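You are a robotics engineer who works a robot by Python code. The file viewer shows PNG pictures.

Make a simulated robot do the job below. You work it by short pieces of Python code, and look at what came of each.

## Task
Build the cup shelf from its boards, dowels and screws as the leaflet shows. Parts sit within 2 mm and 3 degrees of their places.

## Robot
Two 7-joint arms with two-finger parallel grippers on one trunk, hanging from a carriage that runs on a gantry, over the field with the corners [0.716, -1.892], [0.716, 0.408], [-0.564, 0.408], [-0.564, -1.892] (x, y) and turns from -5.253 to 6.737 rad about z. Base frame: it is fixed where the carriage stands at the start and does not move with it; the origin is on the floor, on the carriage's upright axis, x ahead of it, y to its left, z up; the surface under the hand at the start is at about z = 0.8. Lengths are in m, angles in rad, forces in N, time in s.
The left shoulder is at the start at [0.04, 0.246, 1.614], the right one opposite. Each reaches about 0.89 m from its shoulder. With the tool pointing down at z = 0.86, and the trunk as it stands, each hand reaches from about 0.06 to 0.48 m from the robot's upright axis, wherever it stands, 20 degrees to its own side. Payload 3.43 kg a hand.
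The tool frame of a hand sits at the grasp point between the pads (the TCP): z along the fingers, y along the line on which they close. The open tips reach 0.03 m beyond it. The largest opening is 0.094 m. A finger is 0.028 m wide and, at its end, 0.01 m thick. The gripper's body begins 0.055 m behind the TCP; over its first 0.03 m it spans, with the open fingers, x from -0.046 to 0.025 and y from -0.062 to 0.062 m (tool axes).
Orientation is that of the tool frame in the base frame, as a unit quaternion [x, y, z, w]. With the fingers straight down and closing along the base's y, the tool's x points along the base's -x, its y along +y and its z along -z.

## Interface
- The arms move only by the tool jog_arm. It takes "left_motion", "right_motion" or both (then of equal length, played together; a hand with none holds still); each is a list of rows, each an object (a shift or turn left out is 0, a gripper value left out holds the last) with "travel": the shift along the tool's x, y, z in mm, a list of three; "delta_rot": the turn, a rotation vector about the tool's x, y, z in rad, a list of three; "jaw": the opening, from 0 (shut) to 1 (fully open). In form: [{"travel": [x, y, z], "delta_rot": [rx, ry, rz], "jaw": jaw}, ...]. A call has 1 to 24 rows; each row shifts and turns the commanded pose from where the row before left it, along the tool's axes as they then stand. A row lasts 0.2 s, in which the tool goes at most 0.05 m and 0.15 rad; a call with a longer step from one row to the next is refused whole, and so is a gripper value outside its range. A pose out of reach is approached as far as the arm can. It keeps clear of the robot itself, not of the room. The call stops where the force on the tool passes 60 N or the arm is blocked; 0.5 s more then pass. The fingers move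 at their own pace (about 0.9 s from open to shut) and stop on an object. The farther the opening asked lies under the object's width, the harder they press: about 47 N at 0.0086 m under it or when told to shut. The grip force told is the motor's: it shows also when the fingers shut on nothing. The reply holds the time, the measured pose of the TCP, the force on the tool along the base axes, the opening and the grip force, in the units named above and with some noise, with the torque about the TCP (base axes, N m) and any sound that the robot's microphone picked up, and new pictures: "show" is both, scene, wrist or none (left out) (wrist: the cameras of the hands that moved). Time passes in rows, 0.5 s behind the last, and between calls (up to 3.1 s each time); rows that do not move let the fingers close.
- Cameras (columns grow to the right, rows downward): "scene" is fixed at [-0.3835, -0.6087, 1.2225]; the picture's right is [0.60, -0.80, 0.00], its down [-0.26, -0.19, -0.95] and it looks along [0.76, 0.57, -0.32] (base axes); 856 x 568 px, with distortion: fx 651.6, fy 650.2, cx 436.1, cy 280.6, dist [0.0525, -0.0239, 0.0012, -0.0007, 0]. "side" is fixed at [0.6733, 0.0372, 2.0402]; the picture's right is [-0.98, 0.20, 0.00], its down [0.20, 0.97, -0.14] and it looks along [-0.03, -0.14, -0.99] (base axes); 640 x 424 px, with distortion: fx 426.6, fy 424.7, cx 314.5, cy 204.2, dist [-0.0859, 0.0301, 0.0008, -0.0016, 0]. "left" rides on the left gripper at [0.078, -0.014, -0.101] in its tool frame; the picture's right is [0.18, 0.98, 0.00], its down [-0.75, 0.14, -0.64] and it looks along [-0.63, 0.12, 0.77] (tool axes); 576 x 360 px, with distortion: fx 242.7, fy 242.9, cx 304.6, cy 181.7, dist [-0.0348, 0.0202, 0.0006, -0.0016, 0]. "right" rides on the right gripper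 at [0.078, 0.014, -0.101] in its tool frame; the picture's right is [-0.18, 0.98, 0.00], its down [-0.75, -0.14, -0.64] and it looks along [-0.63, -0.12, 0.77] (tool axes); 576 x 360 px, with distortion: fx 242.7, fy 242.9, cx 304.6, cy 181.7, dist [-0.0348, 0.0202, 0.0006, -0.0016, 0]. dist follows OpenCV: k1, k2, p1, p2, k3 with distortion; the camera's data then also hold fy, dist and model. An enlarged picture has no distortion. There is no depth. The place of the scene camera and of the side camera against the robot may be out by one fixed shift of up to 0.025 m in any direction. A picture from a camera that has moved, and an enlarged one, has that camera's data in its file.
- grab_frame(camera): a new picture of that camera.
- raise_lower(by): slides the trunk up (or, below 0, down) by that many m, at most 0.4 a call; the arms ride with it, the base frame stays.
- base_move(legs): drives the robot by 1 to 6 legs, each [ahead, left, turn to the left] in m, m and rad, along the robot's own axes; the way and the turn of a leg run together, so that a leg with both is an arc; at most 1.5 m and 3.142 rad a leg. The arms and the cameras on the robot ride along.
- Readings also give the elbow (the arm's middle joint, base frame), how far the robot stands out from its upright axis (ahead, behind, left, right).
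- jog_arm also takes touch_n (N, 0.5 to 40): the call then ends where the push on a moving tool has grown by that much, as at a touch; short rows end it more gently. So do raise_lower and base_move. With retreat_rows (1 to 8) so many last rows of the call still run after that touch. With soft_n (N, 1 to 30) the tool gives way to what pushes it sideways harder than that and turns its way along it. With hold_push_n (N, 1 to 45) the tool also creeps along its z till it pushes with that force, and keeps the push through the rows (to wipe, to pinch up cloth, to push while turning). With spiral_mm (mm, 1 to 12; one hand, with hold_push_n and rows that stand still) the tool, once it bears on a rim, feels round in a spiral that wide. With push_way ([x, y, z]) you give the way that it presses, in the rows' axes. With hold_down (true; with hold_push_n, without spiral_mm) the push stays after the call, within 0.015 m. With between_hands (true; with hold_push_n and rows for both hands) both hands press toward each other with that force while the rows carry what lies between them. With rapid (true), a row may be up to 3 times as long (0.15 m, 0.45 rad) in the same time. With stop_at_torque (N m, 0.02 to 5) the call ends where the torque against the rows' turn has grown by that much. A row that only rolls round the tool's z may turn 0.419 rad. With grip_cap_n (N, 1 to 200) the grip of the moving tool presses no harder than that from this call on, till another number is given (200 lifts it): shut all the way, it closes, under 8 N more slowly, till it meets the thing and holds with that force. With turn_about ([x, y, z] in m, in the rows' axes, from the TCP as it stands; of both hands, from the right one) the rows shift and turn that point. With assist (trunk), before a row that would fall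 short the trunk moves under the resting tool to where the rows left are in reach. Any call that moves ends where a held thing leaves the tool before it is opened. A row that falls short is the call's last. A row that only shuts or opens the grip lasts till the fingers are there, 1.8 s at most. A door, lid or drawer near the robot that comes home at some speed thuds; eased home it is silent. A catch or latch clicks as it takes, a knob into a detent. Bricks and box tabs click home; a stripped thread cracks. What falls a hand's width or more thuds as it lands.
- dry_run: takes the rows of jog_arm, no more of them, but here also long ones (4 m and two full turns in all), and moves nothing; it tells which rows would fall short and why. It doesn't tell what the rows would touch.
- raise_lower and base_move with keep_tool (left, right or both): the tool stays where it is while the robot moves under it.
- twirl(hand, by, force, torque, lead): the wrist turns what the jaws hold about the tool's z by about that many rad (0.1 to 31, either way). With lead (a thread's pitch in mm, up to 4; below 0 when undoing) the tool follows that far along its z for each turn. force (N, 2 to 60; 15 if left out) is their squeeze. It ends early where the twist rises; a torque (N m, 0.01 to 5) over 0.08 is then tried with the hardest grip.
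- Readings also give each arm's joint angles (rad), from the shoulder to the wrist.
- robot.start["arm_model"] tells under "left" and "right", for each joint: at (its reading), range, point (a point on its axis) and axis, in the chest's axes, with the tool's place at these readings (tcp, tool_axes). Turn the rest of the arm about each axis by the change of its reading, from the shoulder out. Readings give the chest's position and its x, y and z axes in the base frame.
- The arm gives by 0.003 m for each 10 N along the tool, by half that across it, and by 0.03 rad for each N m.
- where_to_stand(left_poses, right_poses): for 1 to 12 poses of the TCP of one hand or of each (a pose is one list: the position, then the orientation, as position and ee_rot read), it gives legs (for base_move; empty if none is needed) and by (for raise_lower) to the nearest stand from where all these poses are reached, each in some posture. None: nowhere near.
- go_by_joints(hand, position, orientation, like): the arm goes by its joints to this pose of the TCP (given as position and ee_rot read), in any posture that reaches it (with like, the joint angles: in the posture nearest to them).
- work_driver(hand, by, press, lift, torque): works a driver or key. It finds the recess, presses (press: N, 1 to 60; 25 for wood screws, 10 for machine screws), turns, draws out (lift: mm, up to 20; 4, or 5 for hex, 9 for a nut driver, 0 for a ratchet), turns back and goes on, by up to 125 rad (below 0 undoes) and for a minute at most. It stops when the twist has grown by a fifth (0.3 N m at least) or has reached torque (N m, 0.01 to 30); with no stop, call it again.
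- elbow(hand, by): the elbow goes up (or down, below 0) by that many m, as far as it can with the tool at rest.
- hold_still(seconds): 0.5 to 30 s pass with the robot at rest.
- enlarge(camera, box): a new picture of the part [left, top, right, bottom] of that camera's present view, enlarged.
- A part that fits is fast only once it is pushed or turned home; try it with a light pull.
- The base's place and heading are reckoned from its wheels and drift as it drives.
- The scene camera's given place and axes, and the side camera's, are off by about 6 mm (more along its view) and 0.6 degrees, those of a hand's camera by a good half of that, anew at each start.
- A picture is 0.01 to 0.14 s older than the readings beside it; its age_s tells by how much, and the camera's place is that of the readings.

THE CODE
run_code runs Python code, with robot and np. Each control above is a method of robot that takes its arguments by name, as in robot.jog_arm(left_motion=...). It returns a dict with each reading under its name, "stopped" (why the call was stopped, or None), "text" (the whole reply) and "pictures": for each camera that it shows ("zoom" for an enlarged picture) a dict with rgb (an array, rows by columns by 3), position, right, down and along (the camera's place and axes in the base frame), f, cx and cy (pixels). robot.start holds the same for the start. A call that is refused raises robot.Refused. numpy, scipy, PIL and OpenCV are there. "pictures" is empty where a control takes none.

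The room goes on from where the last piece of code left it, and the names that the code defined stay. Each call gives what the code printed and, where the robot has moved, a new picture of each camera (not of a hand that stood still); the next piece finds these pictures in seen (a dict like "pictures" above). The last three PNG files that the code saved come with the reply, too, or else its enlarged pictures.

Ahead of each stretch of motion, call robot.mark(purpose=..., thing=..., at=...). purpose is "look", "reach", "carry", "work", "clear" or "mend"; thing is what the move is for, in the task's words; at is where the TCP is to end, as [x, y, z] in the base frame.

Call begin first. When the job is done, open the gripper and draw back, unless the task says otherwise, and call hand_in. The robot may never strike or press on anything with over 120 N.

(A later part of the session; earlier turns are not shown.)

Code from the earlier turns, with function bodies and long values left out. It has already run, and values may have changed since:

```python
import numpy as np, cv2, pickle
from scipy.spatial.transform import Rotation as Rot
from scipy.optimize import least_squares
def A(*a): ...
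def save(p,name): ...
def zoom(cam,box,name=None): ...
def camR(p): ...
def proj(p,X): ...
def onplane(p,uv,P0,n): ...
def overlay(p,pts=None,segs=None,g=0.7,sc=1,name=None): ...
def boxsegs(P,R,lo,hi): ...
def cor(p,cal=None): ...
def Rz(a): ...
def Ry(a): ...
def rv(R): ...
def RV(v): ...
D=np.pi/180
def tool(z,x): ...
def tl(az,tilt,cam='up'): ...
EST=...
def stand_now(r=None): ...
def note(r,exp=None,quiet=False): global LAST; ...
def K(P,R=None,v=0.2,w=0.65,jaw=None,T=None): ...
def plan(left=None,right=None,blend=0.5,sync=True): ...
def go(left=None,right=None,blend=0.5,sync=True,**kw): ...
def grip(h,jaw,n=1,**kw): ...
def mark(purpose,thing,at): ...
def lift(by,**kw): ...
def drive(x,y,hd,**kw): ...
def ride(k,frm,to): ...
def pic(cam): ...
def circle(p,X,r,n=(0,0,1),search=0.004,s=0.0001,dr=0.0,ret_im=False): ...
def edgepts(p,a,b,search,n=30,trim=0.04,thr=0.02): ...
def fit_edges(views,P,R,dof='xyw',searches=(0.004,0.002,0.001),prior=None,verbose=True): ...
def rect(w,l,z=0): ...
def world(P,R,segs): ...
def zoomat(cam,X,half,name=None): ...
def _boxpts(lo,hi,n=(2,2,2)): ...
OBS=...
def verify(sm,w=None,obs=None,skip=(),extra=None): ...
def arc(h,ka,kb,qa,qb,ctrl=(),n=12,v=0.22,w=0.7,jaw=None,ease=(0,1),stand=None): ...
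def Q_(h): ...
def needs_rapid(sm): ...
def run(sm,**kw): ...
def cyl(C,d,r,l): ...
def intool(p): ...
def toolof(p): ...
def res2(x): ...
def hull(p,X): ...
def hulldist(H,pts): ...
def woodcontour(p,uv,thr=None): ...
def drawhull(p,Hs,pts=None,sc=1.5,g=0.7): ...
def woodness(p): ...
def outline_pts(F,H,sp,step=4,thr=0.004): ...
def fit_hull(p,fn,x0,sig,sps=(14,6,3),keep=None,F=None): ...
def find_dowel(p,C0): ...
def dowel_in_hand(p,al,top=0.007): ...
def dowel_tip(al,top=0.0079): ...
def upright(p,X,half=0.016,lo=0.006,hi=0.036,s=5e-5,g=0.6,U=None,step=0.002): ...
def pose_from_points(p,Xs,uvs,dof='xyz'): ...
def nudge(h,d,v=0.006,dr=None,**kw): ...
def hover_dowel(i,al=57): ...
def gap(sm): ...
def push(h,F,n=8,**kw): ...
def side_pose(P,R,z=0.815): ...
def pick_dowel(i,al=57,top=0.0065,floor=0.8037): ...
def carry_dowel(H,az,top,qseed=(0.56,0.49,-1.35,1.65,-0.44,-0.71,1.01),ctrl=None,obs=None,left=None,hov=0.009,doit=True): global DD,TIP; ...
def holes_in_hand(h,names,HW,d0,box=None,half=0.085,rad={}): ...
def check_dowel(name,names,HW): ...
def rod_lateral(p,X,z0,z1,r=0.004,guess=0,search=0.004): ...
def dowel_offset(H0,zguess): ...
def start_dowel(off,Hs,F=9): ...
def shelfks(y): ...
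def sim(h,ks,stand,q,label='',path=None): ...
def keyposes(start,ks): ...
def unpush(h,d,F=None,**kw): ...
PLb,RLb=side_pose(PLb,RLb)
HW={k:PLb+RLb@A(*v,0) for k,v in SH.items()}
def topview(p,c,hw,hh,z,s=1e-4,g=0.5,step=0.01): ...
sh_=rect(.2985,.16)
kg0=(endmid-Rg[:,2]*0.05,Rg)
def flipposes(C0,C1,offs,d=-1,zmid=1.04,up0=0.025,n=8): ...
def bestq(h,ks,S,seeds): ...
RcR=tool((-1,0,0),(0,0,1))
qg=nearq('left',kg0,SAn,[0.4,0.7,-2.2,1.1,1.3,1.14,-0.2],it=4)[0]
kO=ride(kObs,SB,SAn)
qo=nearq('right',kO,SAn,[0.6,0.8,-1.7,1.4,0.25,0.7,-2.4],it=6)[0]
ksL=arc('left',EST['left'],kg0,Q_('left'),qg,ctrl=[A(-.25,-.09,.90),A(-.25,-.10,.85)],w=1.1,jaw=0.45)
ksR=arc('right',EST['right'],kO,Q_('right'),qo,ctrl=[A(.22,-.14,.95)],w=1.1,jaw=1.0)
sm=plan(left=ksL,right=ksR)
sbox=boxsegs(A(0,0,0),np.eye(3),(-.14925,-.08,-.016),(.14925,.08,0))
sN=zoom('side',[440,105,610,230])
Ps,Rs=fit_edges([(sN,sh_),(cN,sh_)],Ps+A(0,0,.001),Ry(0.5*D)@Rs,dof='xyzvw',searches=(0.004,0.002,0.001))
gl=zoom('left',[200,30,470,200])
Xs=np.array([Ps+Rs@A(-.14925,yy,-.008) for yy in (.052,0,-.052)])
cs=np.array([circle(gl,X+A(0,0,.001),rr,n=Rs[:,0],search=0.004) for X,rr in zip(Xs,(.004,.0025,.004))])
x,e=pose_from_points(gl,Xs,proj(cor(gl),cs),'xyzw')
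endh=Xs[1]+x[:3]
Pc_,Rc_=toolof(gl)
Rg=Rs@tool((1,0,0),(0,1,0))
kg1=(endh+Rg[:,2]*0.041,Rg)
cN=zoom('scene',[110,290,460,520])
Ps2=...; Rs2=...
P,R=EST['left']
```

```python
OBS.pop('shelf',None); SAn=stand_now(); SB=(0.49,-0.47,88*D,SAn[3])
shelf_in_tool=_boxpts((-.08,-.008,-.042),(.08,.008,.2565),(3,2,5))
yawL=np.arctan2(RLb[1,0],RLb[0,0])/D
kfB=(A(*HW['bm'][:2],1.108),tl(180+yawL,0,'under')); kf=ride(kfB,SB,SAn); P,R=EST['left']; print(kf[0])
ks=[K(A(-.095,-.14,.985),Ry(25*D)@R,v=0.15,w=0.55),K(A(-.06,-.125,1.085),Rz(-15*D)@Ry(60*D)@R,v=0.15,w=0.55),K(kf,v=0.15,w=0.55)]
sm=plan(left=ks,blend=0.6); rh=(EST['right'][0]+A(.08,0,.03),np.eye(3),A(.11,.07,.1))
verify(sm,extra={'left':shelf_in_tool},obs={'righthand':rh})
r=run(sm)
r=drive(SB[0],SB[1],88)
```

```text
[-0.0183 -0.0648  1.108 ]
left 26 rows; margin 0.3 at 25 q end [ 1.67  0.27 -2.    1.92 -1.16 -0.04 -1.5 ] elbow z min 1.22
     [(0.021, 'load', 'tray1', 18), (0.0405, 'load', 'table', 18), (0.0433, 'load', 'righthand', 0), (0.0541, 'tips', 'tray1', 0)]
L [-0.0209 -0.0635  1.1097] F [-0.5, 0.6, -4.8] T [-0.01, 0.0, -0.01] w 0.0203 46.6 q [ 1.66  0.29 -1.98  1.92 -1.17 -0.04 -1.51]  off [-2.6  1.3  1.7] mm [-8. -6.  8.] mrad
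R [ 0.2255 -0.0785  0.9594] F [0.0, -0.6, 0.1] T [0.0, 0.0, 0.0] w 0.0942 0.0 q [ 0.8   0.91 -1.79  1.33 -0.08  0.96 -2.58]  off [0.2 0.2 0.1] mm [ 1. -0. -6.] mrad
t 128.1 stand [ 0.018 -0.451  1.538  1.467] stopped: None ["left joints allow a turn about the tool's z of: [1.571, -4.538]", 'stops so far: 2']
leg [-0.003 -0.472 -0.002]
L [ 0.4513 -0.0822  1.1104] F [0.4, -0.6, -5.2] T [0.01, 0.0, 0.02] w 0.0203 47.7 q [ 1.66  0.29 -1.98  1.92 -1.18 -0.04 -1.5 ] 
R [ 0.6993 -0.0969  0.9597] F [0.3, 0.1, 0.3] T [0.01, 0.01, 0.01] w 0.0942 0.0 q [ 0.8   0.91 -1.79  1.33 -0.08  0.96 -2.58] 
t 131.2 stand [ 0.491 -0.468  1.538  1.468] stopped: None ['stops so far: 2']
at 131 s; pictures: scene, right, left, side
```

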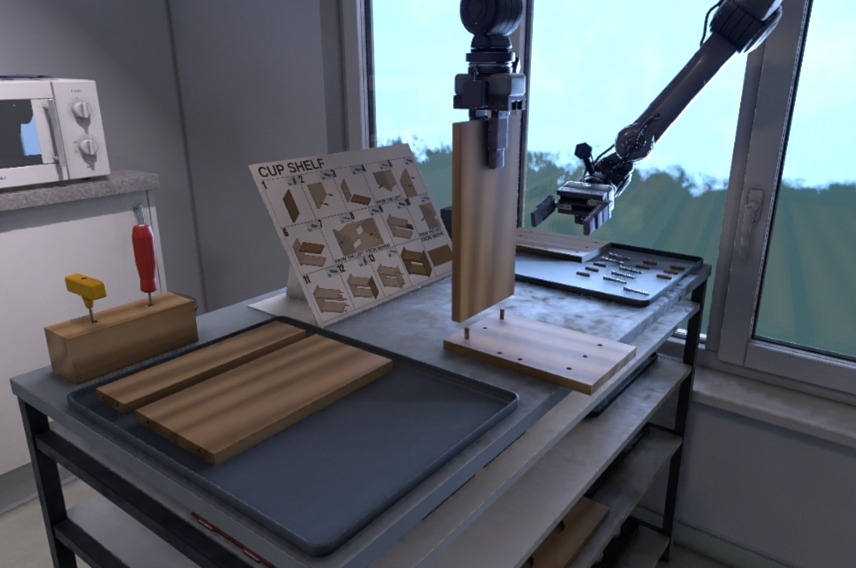

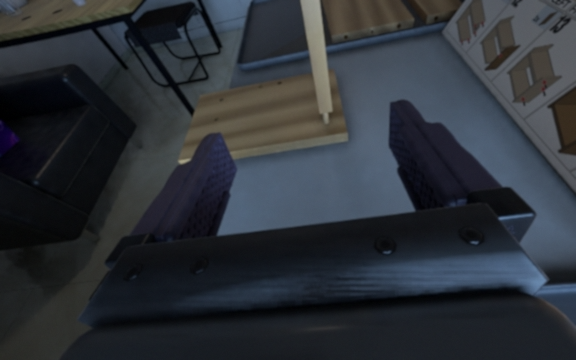

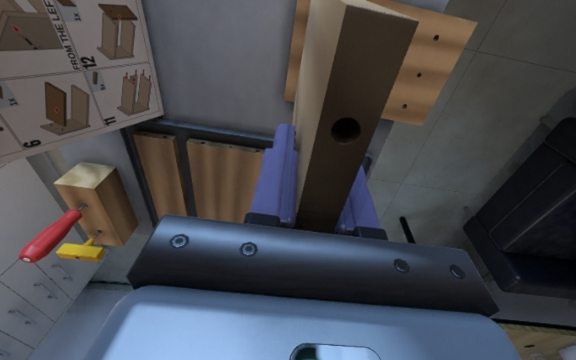

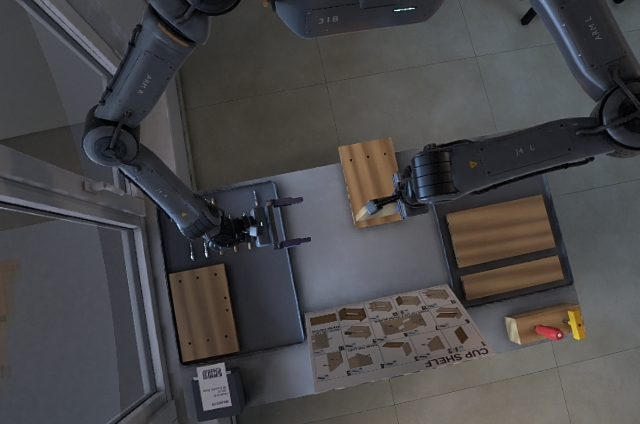

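```python
SH={'bf':(.052,.0995),'bm':(0,.0995),'bb':(-.052,.0995),'rd':(-.068,.028),'rs':(-.068,-.007),'tf':(.052,-.0785),'tm':(0,-.0785),'tb':(-.052,-.0785)}
HR=lambda k:0.0036 if k in('bm','tm','rs') else .004
def side_by_holes(ps,names,P,R,search=0.003,dof='xyw'):
    data=[]
    for p in ps:
        q=cor(p)
        for k in names:
            X=P+R@A(*SH[k],0); uv=proj(q,X); H,W=q['rgb'].shape[:2]
            if 15<uv[0]<W-15 and 10<uv[1]<H-10: data.append((q,k,proj(q,circle(q,X,HR(k),n=R[:,2],search=search))))
    idx=['xyzuvw'.index(c) for c in dof]
    def f(x):
        d=np.zeros(6); d[idx]=x; return np.concatenate([proj(q,P+d[:3]+RV(d[3:])@R@A(*SH[k],0))-uv for q,k,uv in data])
    s=least_squares(f,np.zeros(len(idx)),x_scale=1e-3,loss='soft_l1'); d=np.zeros(6); d[idx]=s.x
    Pn,Rn=P+d[:3],RV(d[3:])@R; print('side by holes',Pn,np.round(Rot.from_matrix(Rn).as_euler('xyz',degrees=True),2),len(data),'max px',np.abs(s.fun).max().round(2)); return Pn,Rn
def reframe(p,Pa,Ra,Pb,Rb):
    """move the camera so that the body it sees at (Pa,Ra) lies at (Pb,Rb)"""
    q=dict(cor(p)); T=Rb@Ra.T; q['position']=Pb+T@(q['position']-Pa); q['right'],q['down'],q['along']=(T@camR(q)).T; return q
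free=['bm','rd','rs','tf','tm','tb']
cN=zoomat('scene',PLb+A(0,.02,.01),0.15); sN=zoomat('side',PLb,0.15)
PLb,RLb=side_by_holes([cN],free,PLb,RLb); side_by_holes([sN],['rd','rs','tf','tm','tb'],PLb,RLb); HW={k:PLb+RLb@A(*v,0) for k,v in SH.items()}
c2=zoomat('scene',HW['bm']+A(0,0,.025),0.085); c3=zoomat('scene',HW['bm']+A(0,0,.17),0.27)
print('dowels lateral',[round(rod_lateral(c2,HW[k],.004,.012)[0]*1e3,2) for k in ('bb','bf')])
r1=zoom('right',[190,45,380,165]); 
Pr,Rr=side_by_holes([r1],['rd','rs','tf','tm','tb'],PLb,RLb,search=0.006,dof='xyzw'); r1c=reframe(r1,Pr,Rr,PLb,RLb)
r2=zoom('right',[200,0,440,150]); r2c=reframe(r2,Pr,Rr,PLb,RLb)
# the shelf: origin in the middle of its lower end, x along its width, z up
def Bx(w,t,l): 
    c={(i,j,k):A(i*w/2,j*t/2,k*l) for i in(-1,1) for j in(-1,1) for k in(0,1)}; return c
c=Bx(.16,.016,.2985); E=lambda a,b:(c[a],c[b])
sceneE=[E((-1,1,0),(-1,1,1)),E((-1,-1,0),(-1,-1,1)),E((1,-1,0),(1,-1,1)),E((-1,-1,0),(1,-1,0)),E((-1,-1,0),(-1,1,0))]
rightE=[E((1,1,0),(1,1,1)),E((1,-1,0),(1,-1,1)),E((1,-1,0),(1,1,0))]
P,R=EST['left']; P0=P+R@A(0,0,.2565); R0=R@np.diag([1,-1,-1.])
Ph,Rh=fit_edges([(c2,sceneE),(c3,sceneE),(r1c,rightE),(r2c,rightE)],P0,R0,dof='xyzuvw',searches=(0.005,0.0025,0.001))
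print('from reading',P0,Rot.from_matrix(R0).as_euler('xyz',degrees=True)); print('shelf - holes mm',(Ph-HW['bm'])*1e3,'deg',np.degrees(rv(Rh@RLb.T)))
dw=sum([cyl(HW[k]+A(0,0,.0083),(0,0,1),.004,.0166) for k in ('bb','bf')],[])
overlay(cor(c2),segs=world(Ph,Rh,sceneE)+dw,name='a.png'); overlay(r1c,[HW[k] for k in HW],segs=world(Ph,Rh,rightE)+dw+world(PLb,RLb,rect(.16,.25)),sc=2,name='b.png');
```

```text
side by holes [ 0.4534 -0.1821  0.815 ] [ 0.    0.   -0.46] 6 max px 0.47
side by holes [ 0.4543 -0.1827  0.815 ] [ 0.    0.   -0.29] 5 max px 4.1
dowels lateral [np.float64(-0.02), np.float64(0.22)]
side by holes [ 0.4512 -0.1842  0.8158] [ 0.    0.   -1.75] 5 max px 3.04
fit [ 0.4516 -0.0825  0.8536] rpy [-0.04 -0.59 -0.22] n 291 inl 0.96 med px 0.16
from reading [ 0.4523 -0.0832  0.8539] [-0.229  -0.2294 -0.1141]
shelf - holes mm [-2.6417  0.0245 38.5837] deg [-0.0396 -0.5858  0.2425]
at 131 s; pictures: a.png, b.png
```

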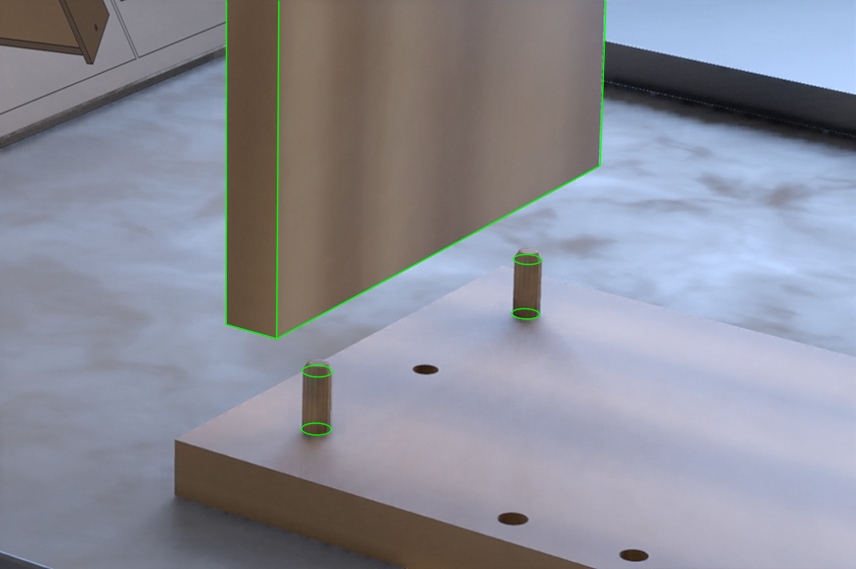

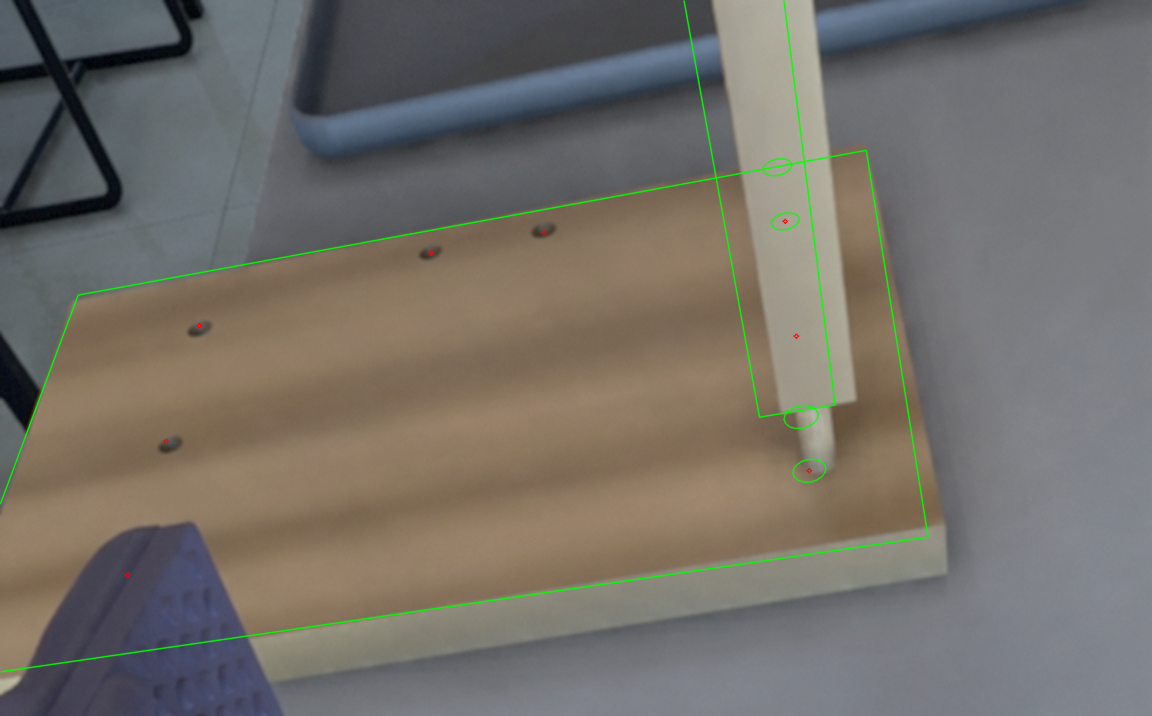

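```python
def measure_shelf(row='bm',P0=None,free=('rd','rs','tm','tb'),boxes=([190,45,380,165],[200,0,440,150])):
    global Pr,Rr
    c2=zoomat('scene',HW[row]+A(0,0,.025),0.085); c3=zoomat('scene',HW[row]+A(0,0,.17),0.27)
    r1=zoom('right',boxes[0]); r2=zoom('right',boxes[1])
    Pr,Rr=fit_edges([(r1,rect(.16,.25))],PLb,RLb,dof='xyzw',searches=(0.005,0.002,0.001))
    r1c=reframe(r1,Pr,Rr,PLb,RLb); r2c=reframe(r2,Pr,Rr,PLb,RLb)
    P,R=EST['left']; P0=P+R@A(0,0,.2565) if P0 is None else P0; R0=R@np.diag([1,-1,-1.])
    Ph,Rh=fit_edges([(c2,sceneE),(c3,sceneE),(r1c,rightE),(r2c,rightE)],P0,R0,dof='xyzuvw',searches=(0.005,0.0025,0.001))
    print('shelf - holes mm',(Ph-HW[row])*1e3,'deg',np.degrees(rv(Rh@RLb.T)))
    dw=sum([cyl(HW[row[0]+k]+A(0,0,.0083),(0,0,1),.004,.0166) for k in 'bf'],[])
    overlay(cor(c2),segs=world(Ph,Rh,sceneE)+dw,name='a.png'); overlay(r1c,[HW[k] for k in HW],segs=world(Ph,Rh,rightE)+dw+world(PLb,RLb,rect(.16,.25)),sc=2,name='b.png')
    return Ph,Rh
Ph,Rh=measure_shelf()
```

```text
fit [ 0.4526 -0.1821  0.8171] rpy [ 0.    0.   -0.28] n 100 inl 0.95 med px 0.14
fit [ 0.4538 -0.0814  0.8528] rpy [ 0.06 -0.79 -0.52] n 336 inl 0.97 med px 0.2
shelf - holes mm [-0.4129  1.1073 37.7824] deg [ 0.0556 -0.7928 -0.0592]
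at 131 s; pictures: a.png, b.png
```

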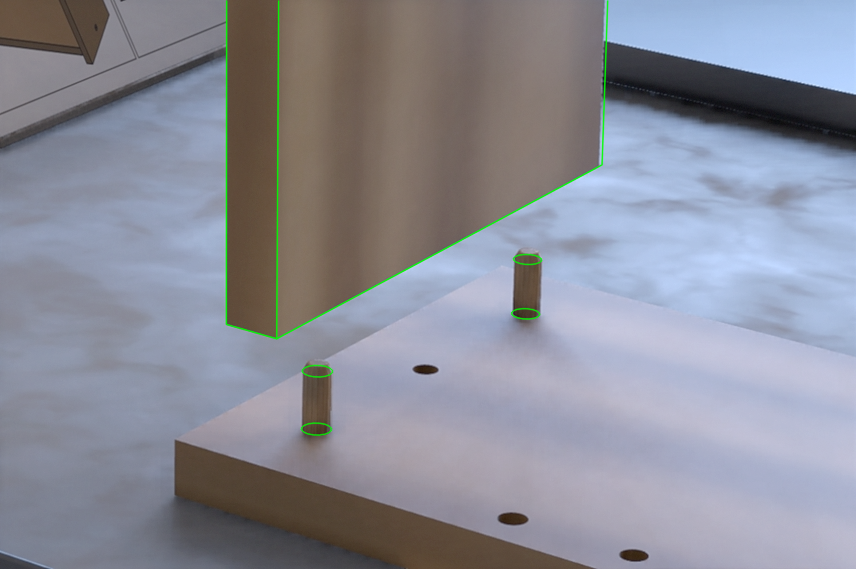

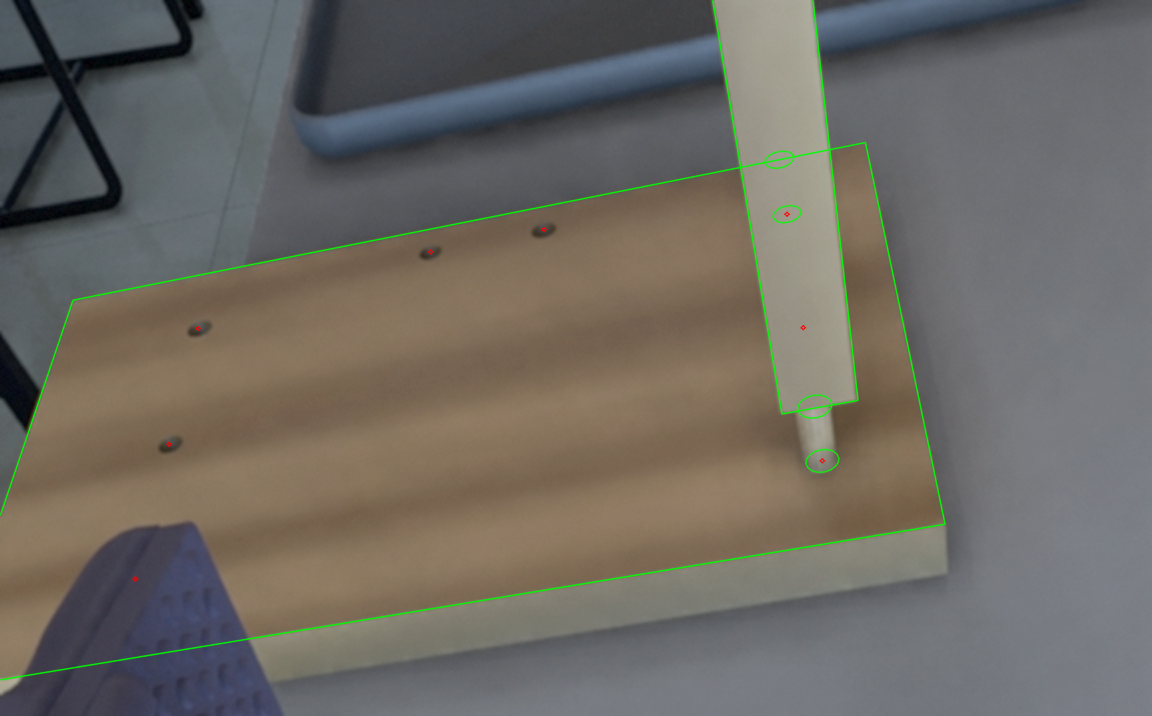

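```python
def correct(h,Ph,Rh,Pt,Rt,gain_r=1.0,v=0.03,**kw):
    """move the tool so that the held body goes from (Ph,Rh) to (Pt,Rt)"""
    P,R=EST[h]; T=RV(rv(Rt@Rh.T)*gain_r); return go(**{h:[K(Pt+T@(P-Ph),T@R,v=v,w=0.05)]},blend=0.3,check=False,**kw)
mark('carry','shelf board',[.454,-.083,1.072])
r=correct('left',Ph,Rh,HW['bm']+A(0,0,.023),RLb,gain_r=0.9)
Ph,Rh=measure_shelf(P0=HW['bm']+A(0,0,.023))
```

```text
L [ 0.4541 -0.0818  1.094 ] F [-0.4, 0.9, -5.7] T [0.02, 0.01, 0.01] w 0.0203 47.0 q [ 1.64  0.26 -2.    1.89 -1.17 -0.06 -1.51]  off [-0.8  1.3 -1.6] mm [ 3. -0. -1.] mrad
R [ 0.6994 -0.0968  0.9597] F [-0.9, 0.2, 0.3] T [0.0, -0.02, 0.0] w 0.0942 0.1 q [ 0.8   0.91 -1.79  1.33 -0.08  0.96 -2.58]  off [0.2 0.1 0. ] mm [0. 0. 0.] mrad
t 132.7 stand [ 0.491 -0.468  1.538  1.468] stopped: None ["left joints allow a turn about the tool's z of: [1.571, -4.538]", 'stops so far: 2']
fit [ 0.4525 -0.1822  0.817 ] rpy [ 0.    0.   -0.27] n 101 inl 0.96 med px 0.15
fit [ 0.4537 -0.0823  0.8385] rpy [-0.01  0.03 -0.38] n 341 inl 0.96 med px 0.17
shelf - holes mm [-0.503   0.2637 23.5341] deg [-0.0116  0.0263  0.0868]
at 133 s; pictures: scene, left, side, a.png, b.png
```

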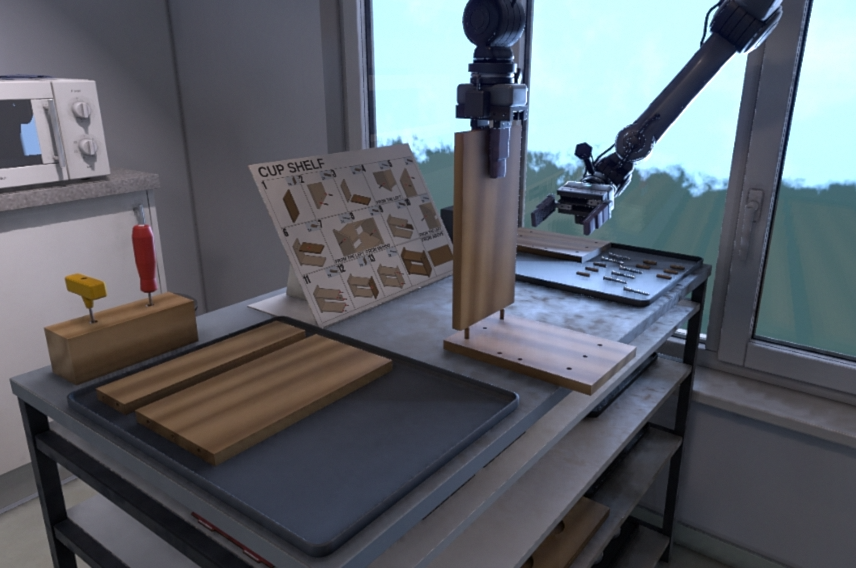

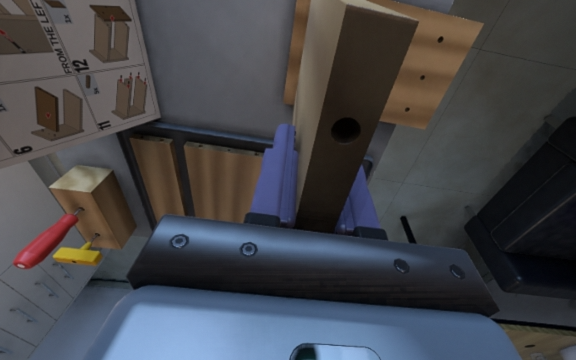

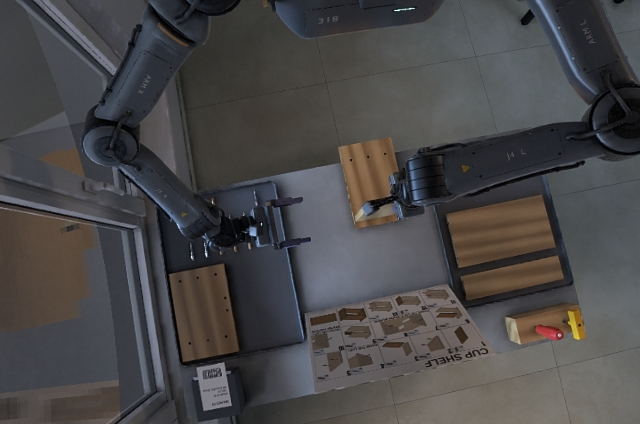

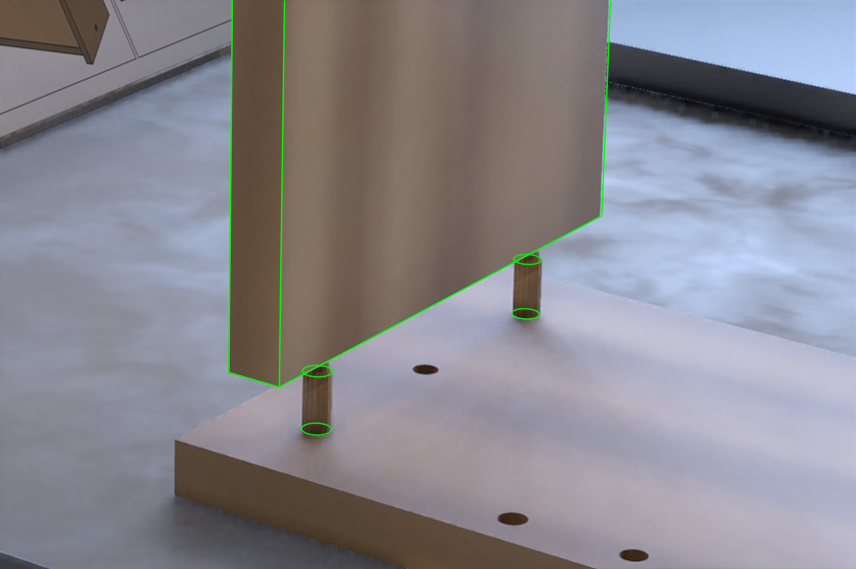

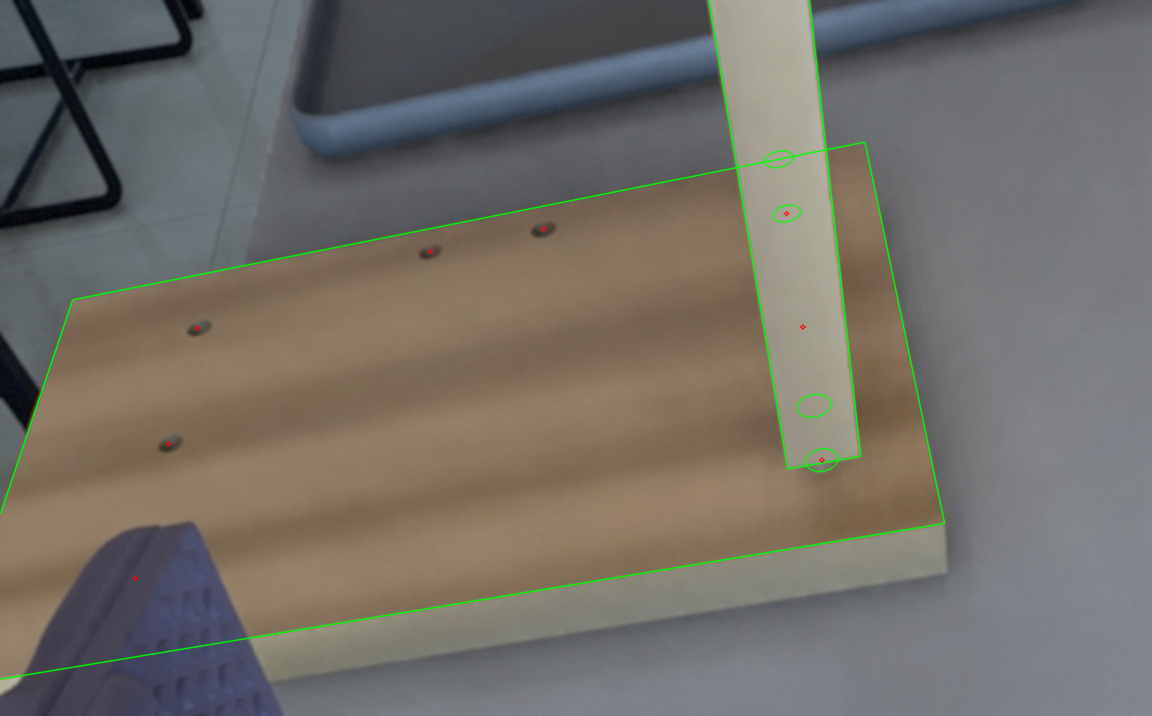

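```python
mark('work','shelf board',[.454,-.083,1.072])
P,R=EST['left']
r=go(left=[K(P+A(.0004,-.0002,-.002),R,v=0.008),K(P+A(.0004,-.0002,-.02),R,v=0.008)],blend=0,touch_n=18,check=False)
Ph,Rh=measure_shelf(P0=HW['bm']+A(0,0,.0235+EST['left'][0][2]-P[2]))
```

```text
L [ 0.4534 -0.0813  1.0844] F [0.8, -0.6, -5.2] T [0.09, -0.11, -0.04] w 0.0203 47.1 q [ 1.62  0.26 -2.01  1.87 -1.16 -0.08 -1.52]  off [-1.1  0.7 10.4] mm [-2. -2. -2.] mrad
R [ 0.6995 -0.0968  0.9598] F [-0.4, 0.0, -0.9] T [-0.06, -0.02, 0.02] w 0.0942 0.1 q [ 0.8   0.91 -1.79  1.33 -0.08  0.96 -2.58]  off [0.2 0.  0.2] mm [0. 0. 0.] mrad
t 135.7 stand [ 0.491 -0.468  1.538  1.468] stopped: stopped in row 13 (left hand): the force on the tool changed by as much as was asked; the commanded pose now lies on the row's line, as far along as the tool got ["left joints allow a turn about the tool's z of: [1.571, -4.538]", 'stops so far: 2', "stopped in row 13 (left hand): the force on the tool changed by as much as was asked; the commanded pose now lies on the row's line, as far along as the tool got"]
fit [ 0.4524 -0.1819  0.8171] rpy [ 0.    0.   -0.07] n 102 inl 0.97 med px 0.16
fit [ 0.4551 -0.0824  0.8282] rpy [ 0.06 -0.39 -0.77] n 344 inl 0.91 med px 0.2
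shelf - holes mm [ 0.8768  0.2001 13.1932] deg [ 0.0527 -0.388  -0.3046]
at 136 s; pictures: scene, left, side, a.png, b.png
```

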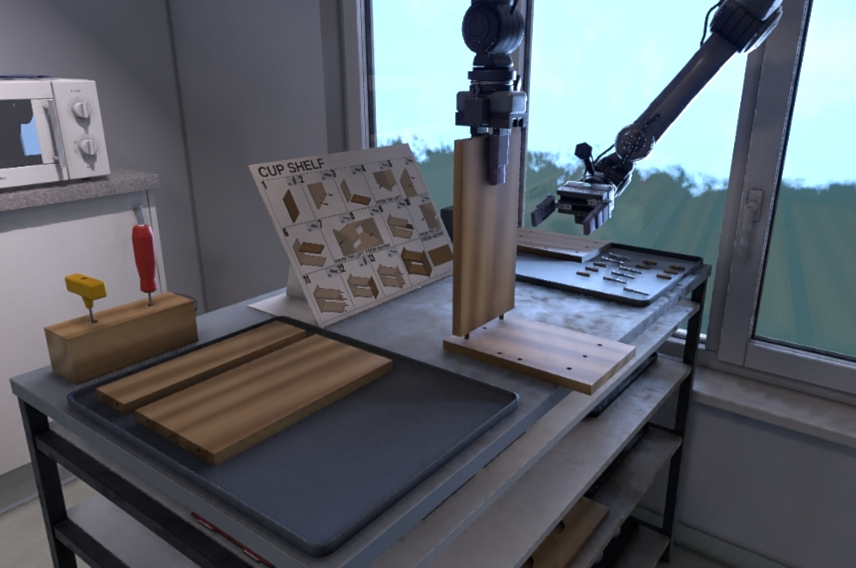

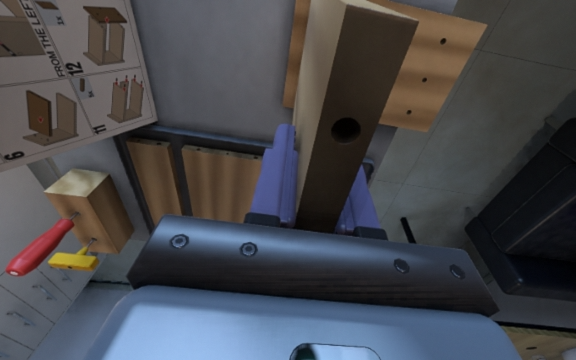

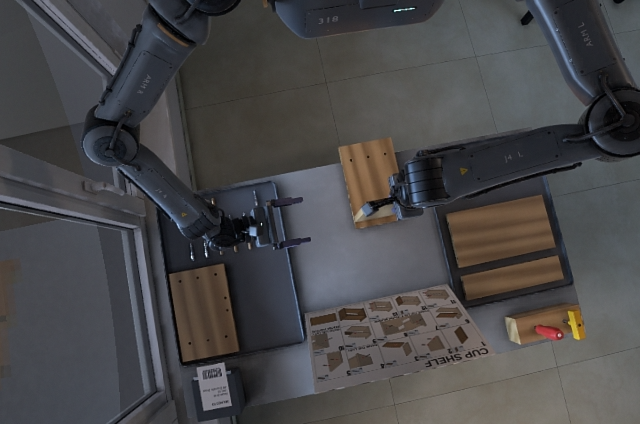

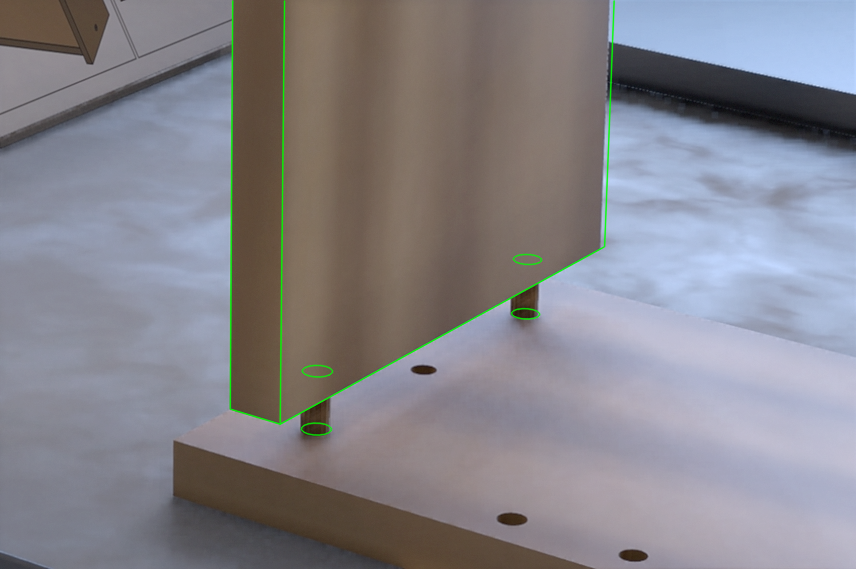

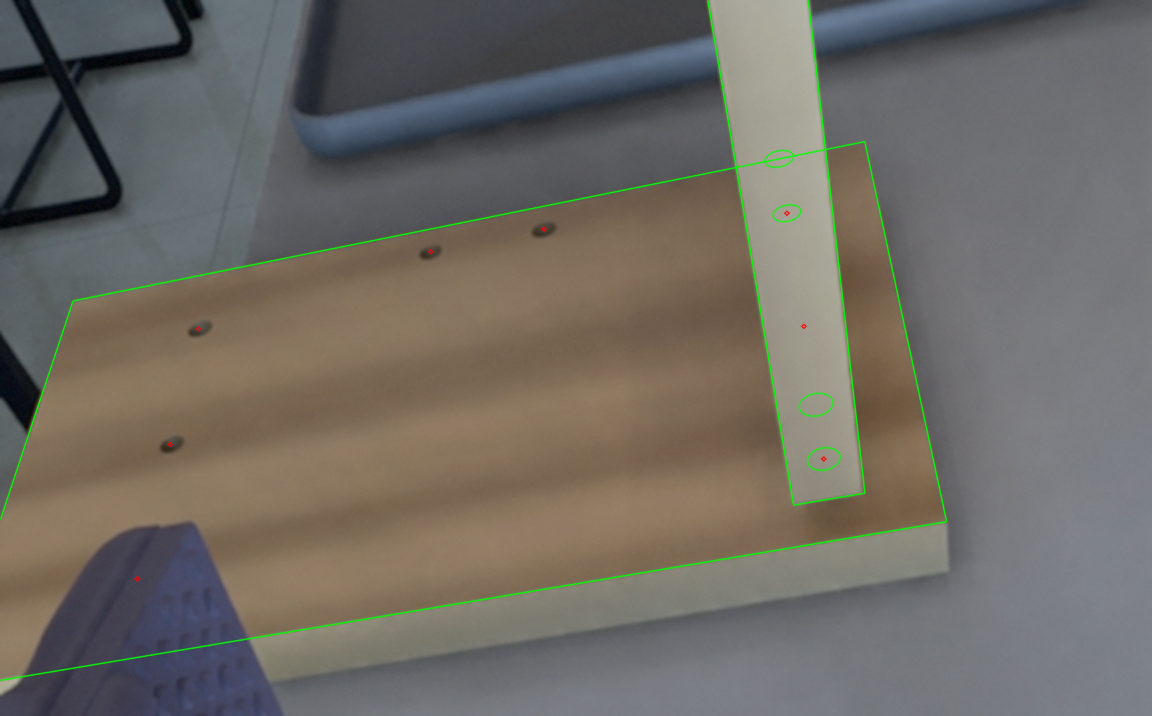

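```python
r=push('left',42,14)
c2=zoomat('scene',HW['bm']+A(0,0,.015),0.085,'a.png')
print(onplane(cor(c2),(0,0),HW['bm'],A(0,1,0)))
```

```text
L [ 0.4558 -0.0812  1.0806] F [-2.8, -5.3, 34.5] T [-0.19, -0.05, 0.12] w 0.0203 46.8 q [ 1.61  0.25 -2.01  1.86 -1.16 -0.08 -1.53] 
R [ 0.6987 -0.0957  0.9597] F [0.6, 0.7, 0.4] T [0.05, -0.01, 0.01] w 0.0942 0.0 q [ 0.8   0.91 -1.79  1.33 -0.08  0.96 -2.58] 
t 138.8 stand [ 0.49  -0.467  1.538  1.469] stopped: None ["left joints allow a turn about the tool's z of: [1.745, -4.538]", 'stops so far: 2']
[ 0.2693 -0.0826  0.9591]
at 139 s; pictures: scene, left, side, a.png
```

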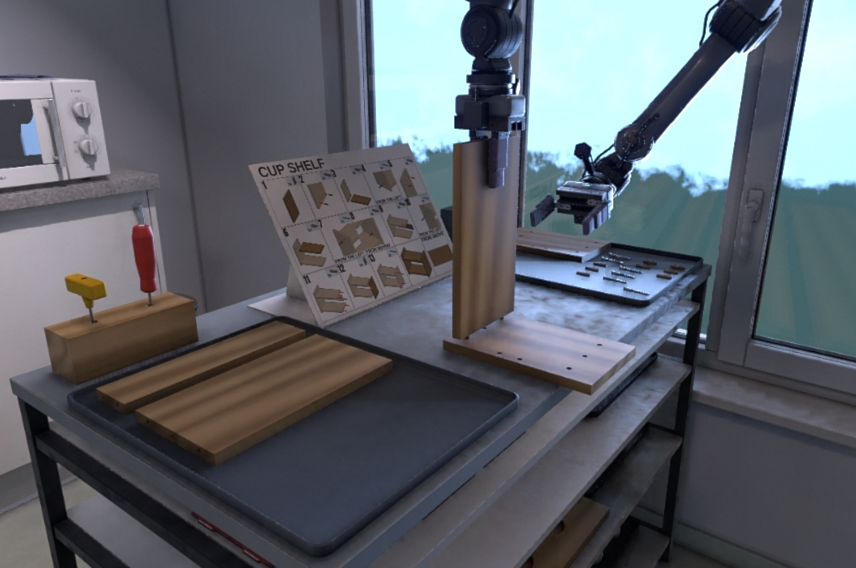

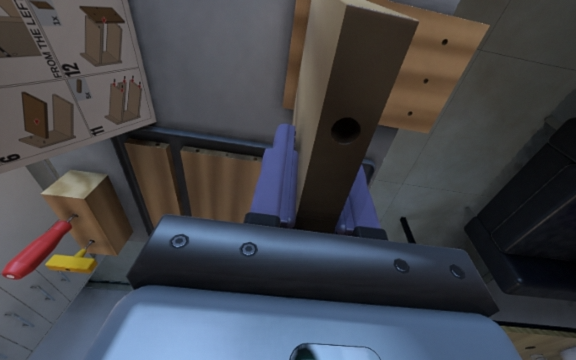

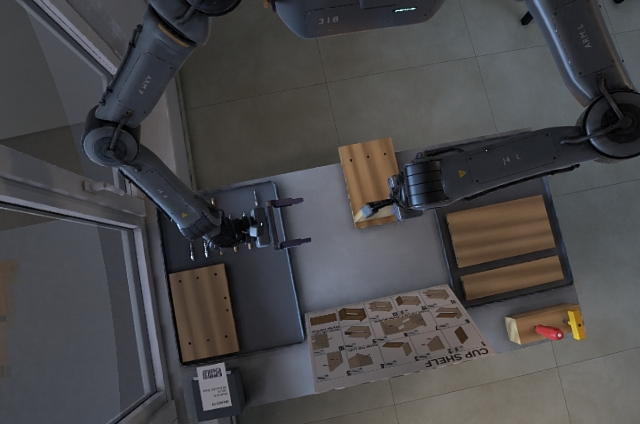

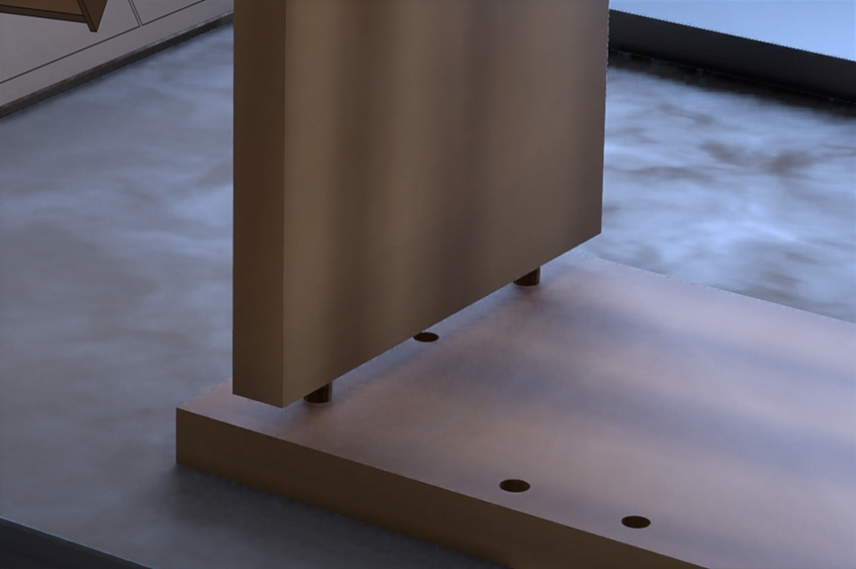

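```python
def gapof(row='bm'):
    c2=zoomat('scene',HW[row]+A(0,0,.015),0.085)
    z0=EST['left'][0][2]-1.0706
    Ph,Rh=fit_edges([(c2,sceneE)],HW[row]+A(0,0,max(z0,0.001)),RLb,dof='zv',searches=(0.003,0.0015,0.001),verbose=False)
    print('gap mm',round((Ph[2]-0.815)*1e3,2),'tilt deg',round(np.degrees(rv(Rh@RLb.T))[1],2)); return c2
gapof()
r=nudge('left',(-.0008,-.0018,-.006),v=0.006)
r=note(robot.hold_still(seconds=0.5))
save(gapof(),'a.png')
```

```text
gap mm 8.52 tilt deg -0.28
L [ 0.4537 -0.0806  1.0788] F [-2.6, -5.9, 46.4] T [-0.25, 0.02, 0.08] w 0.0203 47.0 q [ 1.6   0.25 -2.01  1.86 -1.15 -0.08 -1.53]  off [-1.3  2.4  4.2] mm [ 2. -2. -0.] mrad
R [ 0.6987 -0.0955  0.9598] F [-0.4, 0.4, 0.3] T [-0.01, -0.01, -0.01] w 0.0942 0.1 q [ 0.8   0.91 -1.79  1.33 -0.08  0.96 -2.58]  off [0.  0.5 0.1] mm [-0.  0.  3.] mrad
t 140.0 stand [ 0.49  -0.467  1.538  1.469] stopped: None ["left joints allow a turn about the tool's z of: [1.745, -4.538]", 'stops so far: 2']
L [ 0.4543 -0.0815  1.0777] F [-1.3, -4.5, 44.6] T [-0.21, 0.0, 0.1] w 0.0203 46.7 q [ 1.6   0.26 -2.01  1.86 -1.15 -0.09 -1.53] 
R [ 0.6987 -0.0952  0.9599] F [-0.2, -0.3, -0.1] T [-0.03, -0.02, 0.02] w 0.0942 0.1 q [ 0.8   0.91 -1.79  1.33 -0.08  0.96 -2.58] 
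t 140.5 stand [ 0.49  -0.467  1.538  1.469] stopped: None ['stops so far: 2']
gap mm 6.85 tilt deg -0.35
at 141 s; pictures: scene, side, a.png
```

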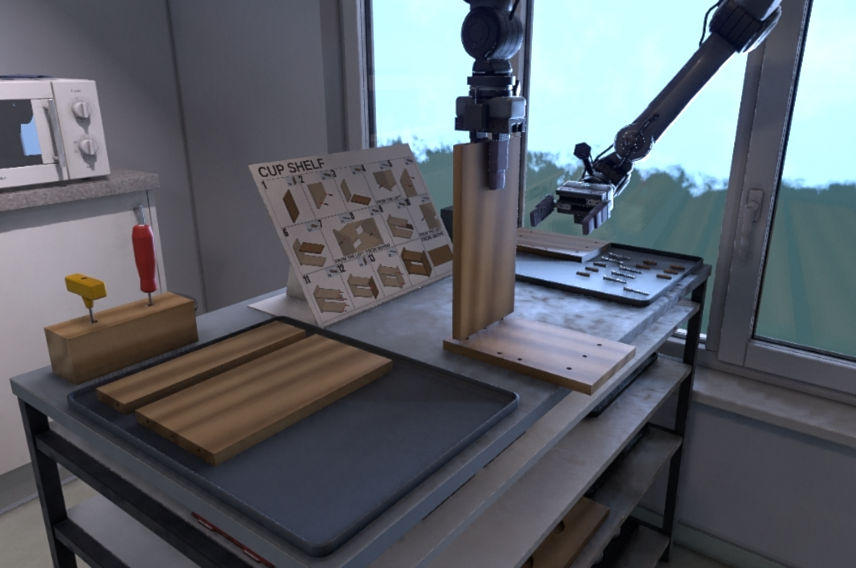

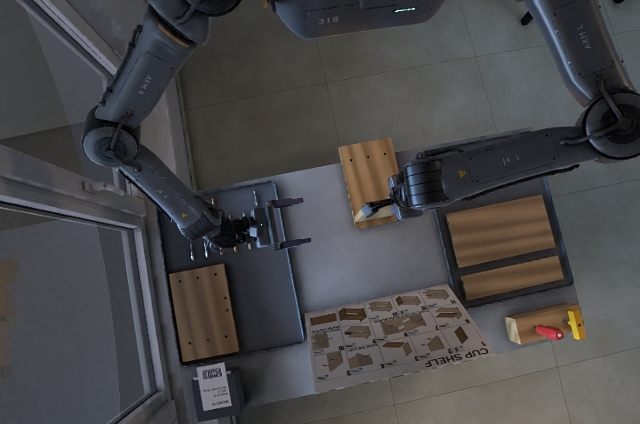

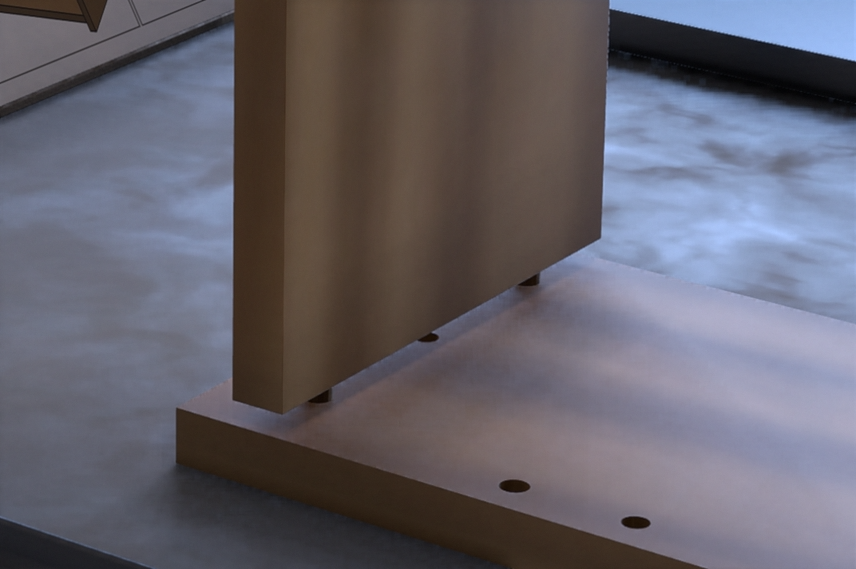

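```python
RcRn=RLb@RcR; dR=A(-.0009,0,.002)
gR=HW['bm']+RLb@A(.033,0,0)+A(0,0,.097)+dR
mark('reach','shelf board',gR)
r=go(right=[K(gR+RLb@A(.10,0,.004),RcRn,v=0.15,jaw=0.45),K(gR,RcRn,v=0.08)],blend=0.5)
g2=zoom('right',[190,20,430,170]); P,R=toolof(g2)
Pq,Rq=fit_edges([(g2,[E((1,1,0),(1,1,1)),E((1,-1,0),(1,-1,1))])],HW['bm']+dR+A(0,0,.007),RLb,dof='xy',searches=(0.003,0.0015))
print('shelf in tool',R.T@(Pq+A(0,0,.09)-P))
overlay(cor(g2),segs=world(Pq,Rq,rightE),name='a.png');
```

```text
L [ 0.4543 -0.0816  1.0776] F [-2.3, -5.3, 43.6] T [-0.21, 0.04, 0.05] w 0.0201 46.6 q [ 1.6   0.26 -2.01  1.86 -1.15 -0.09 -1.53]  off [ 0.  -0.1 -0.3] mm [0. 0. 0.] mrad
R [ 0.4866 -0.0825  0.914 ] F [-0.2, 0.6, -0.5] T [-0.02, 0.02, 0.03] w 0.042 0.1 q [ 0.58  0.35 -1.64  0.89  0.08  1.04 -2.52]  off [ 0.5  0.6 -0.1] mm [ 3. -6. -0.] mrad
t 144.1 stand [ 0.49  -0.467  1.538  1.469] stopped: None ["right joints allow a turn about the tool's z of: [6.283, -1.396]", 'stops so far: 2']
fit [ 0.4501 -0.0842  0.824 ] rpy [ 0.    0.   -0.46] n 5 inl 0.6 med px 0.04
shelf in tool [-0.0004 -0.0014  0.0369]
at 144 s; pictures: scene, right, side, a.png
```

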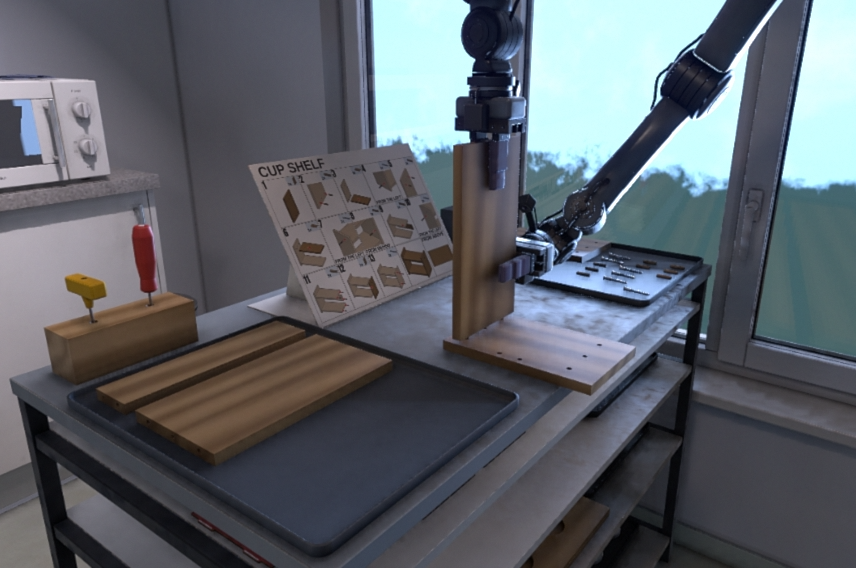

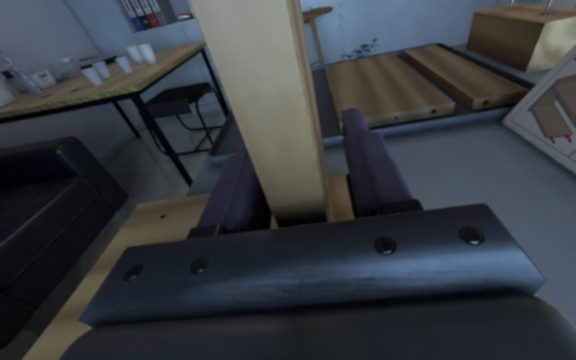

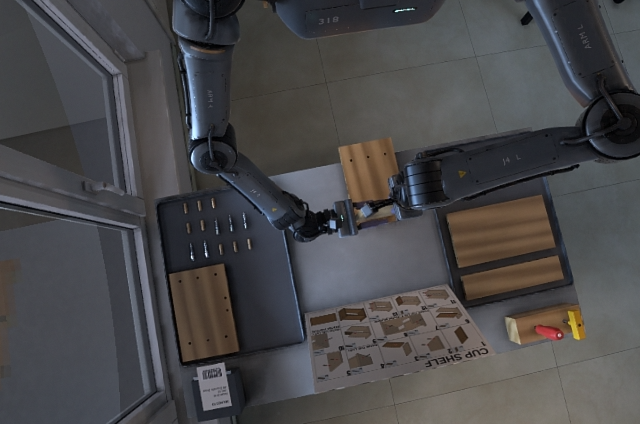

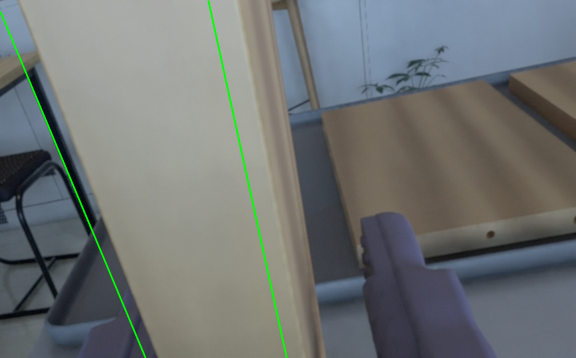

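```python
def edge_in_tool(h,z0=-0.047,xr=(0.02,0.065),y0=0.0,name=None):
    """a 16 mm board edge that faces the palm: its y and z in the tool's frame"""
    p=intool(pic(h)); segs=[(A(xr[0],s*.008,0),A(xr[1],s*.008,0)) for s in (-1,1)]; best=None
    for dy in (-.003,0,.003):
        P,R=fit_edges([(p,segs)],A(0,y0+dy,z0),np.eye(3),dof='yz',searches=(0.002,0.001),verbose=False)
        sc=sum(len(edgepts(cor(p),P+a,P+b,0.0004,thr=0.03)) for a,b in segs)-abs(P[2]-z0)*1500
        if best is None or sc>best[0]: best=(sc,P)
    P=best[1]; print(h,'edge in tool mm',P*1e3,'score',round(best[0]))
    im=overlay(cor(p),segs=world(P,np.eye(3),segs),name=name); return P,im
Pe,im=edge_in_tool('right',name='a.png')
```

```text
right edge in tool mm [  0.       3.5379 -52.3532] score 49
at 144 s; pictures: a.png
```

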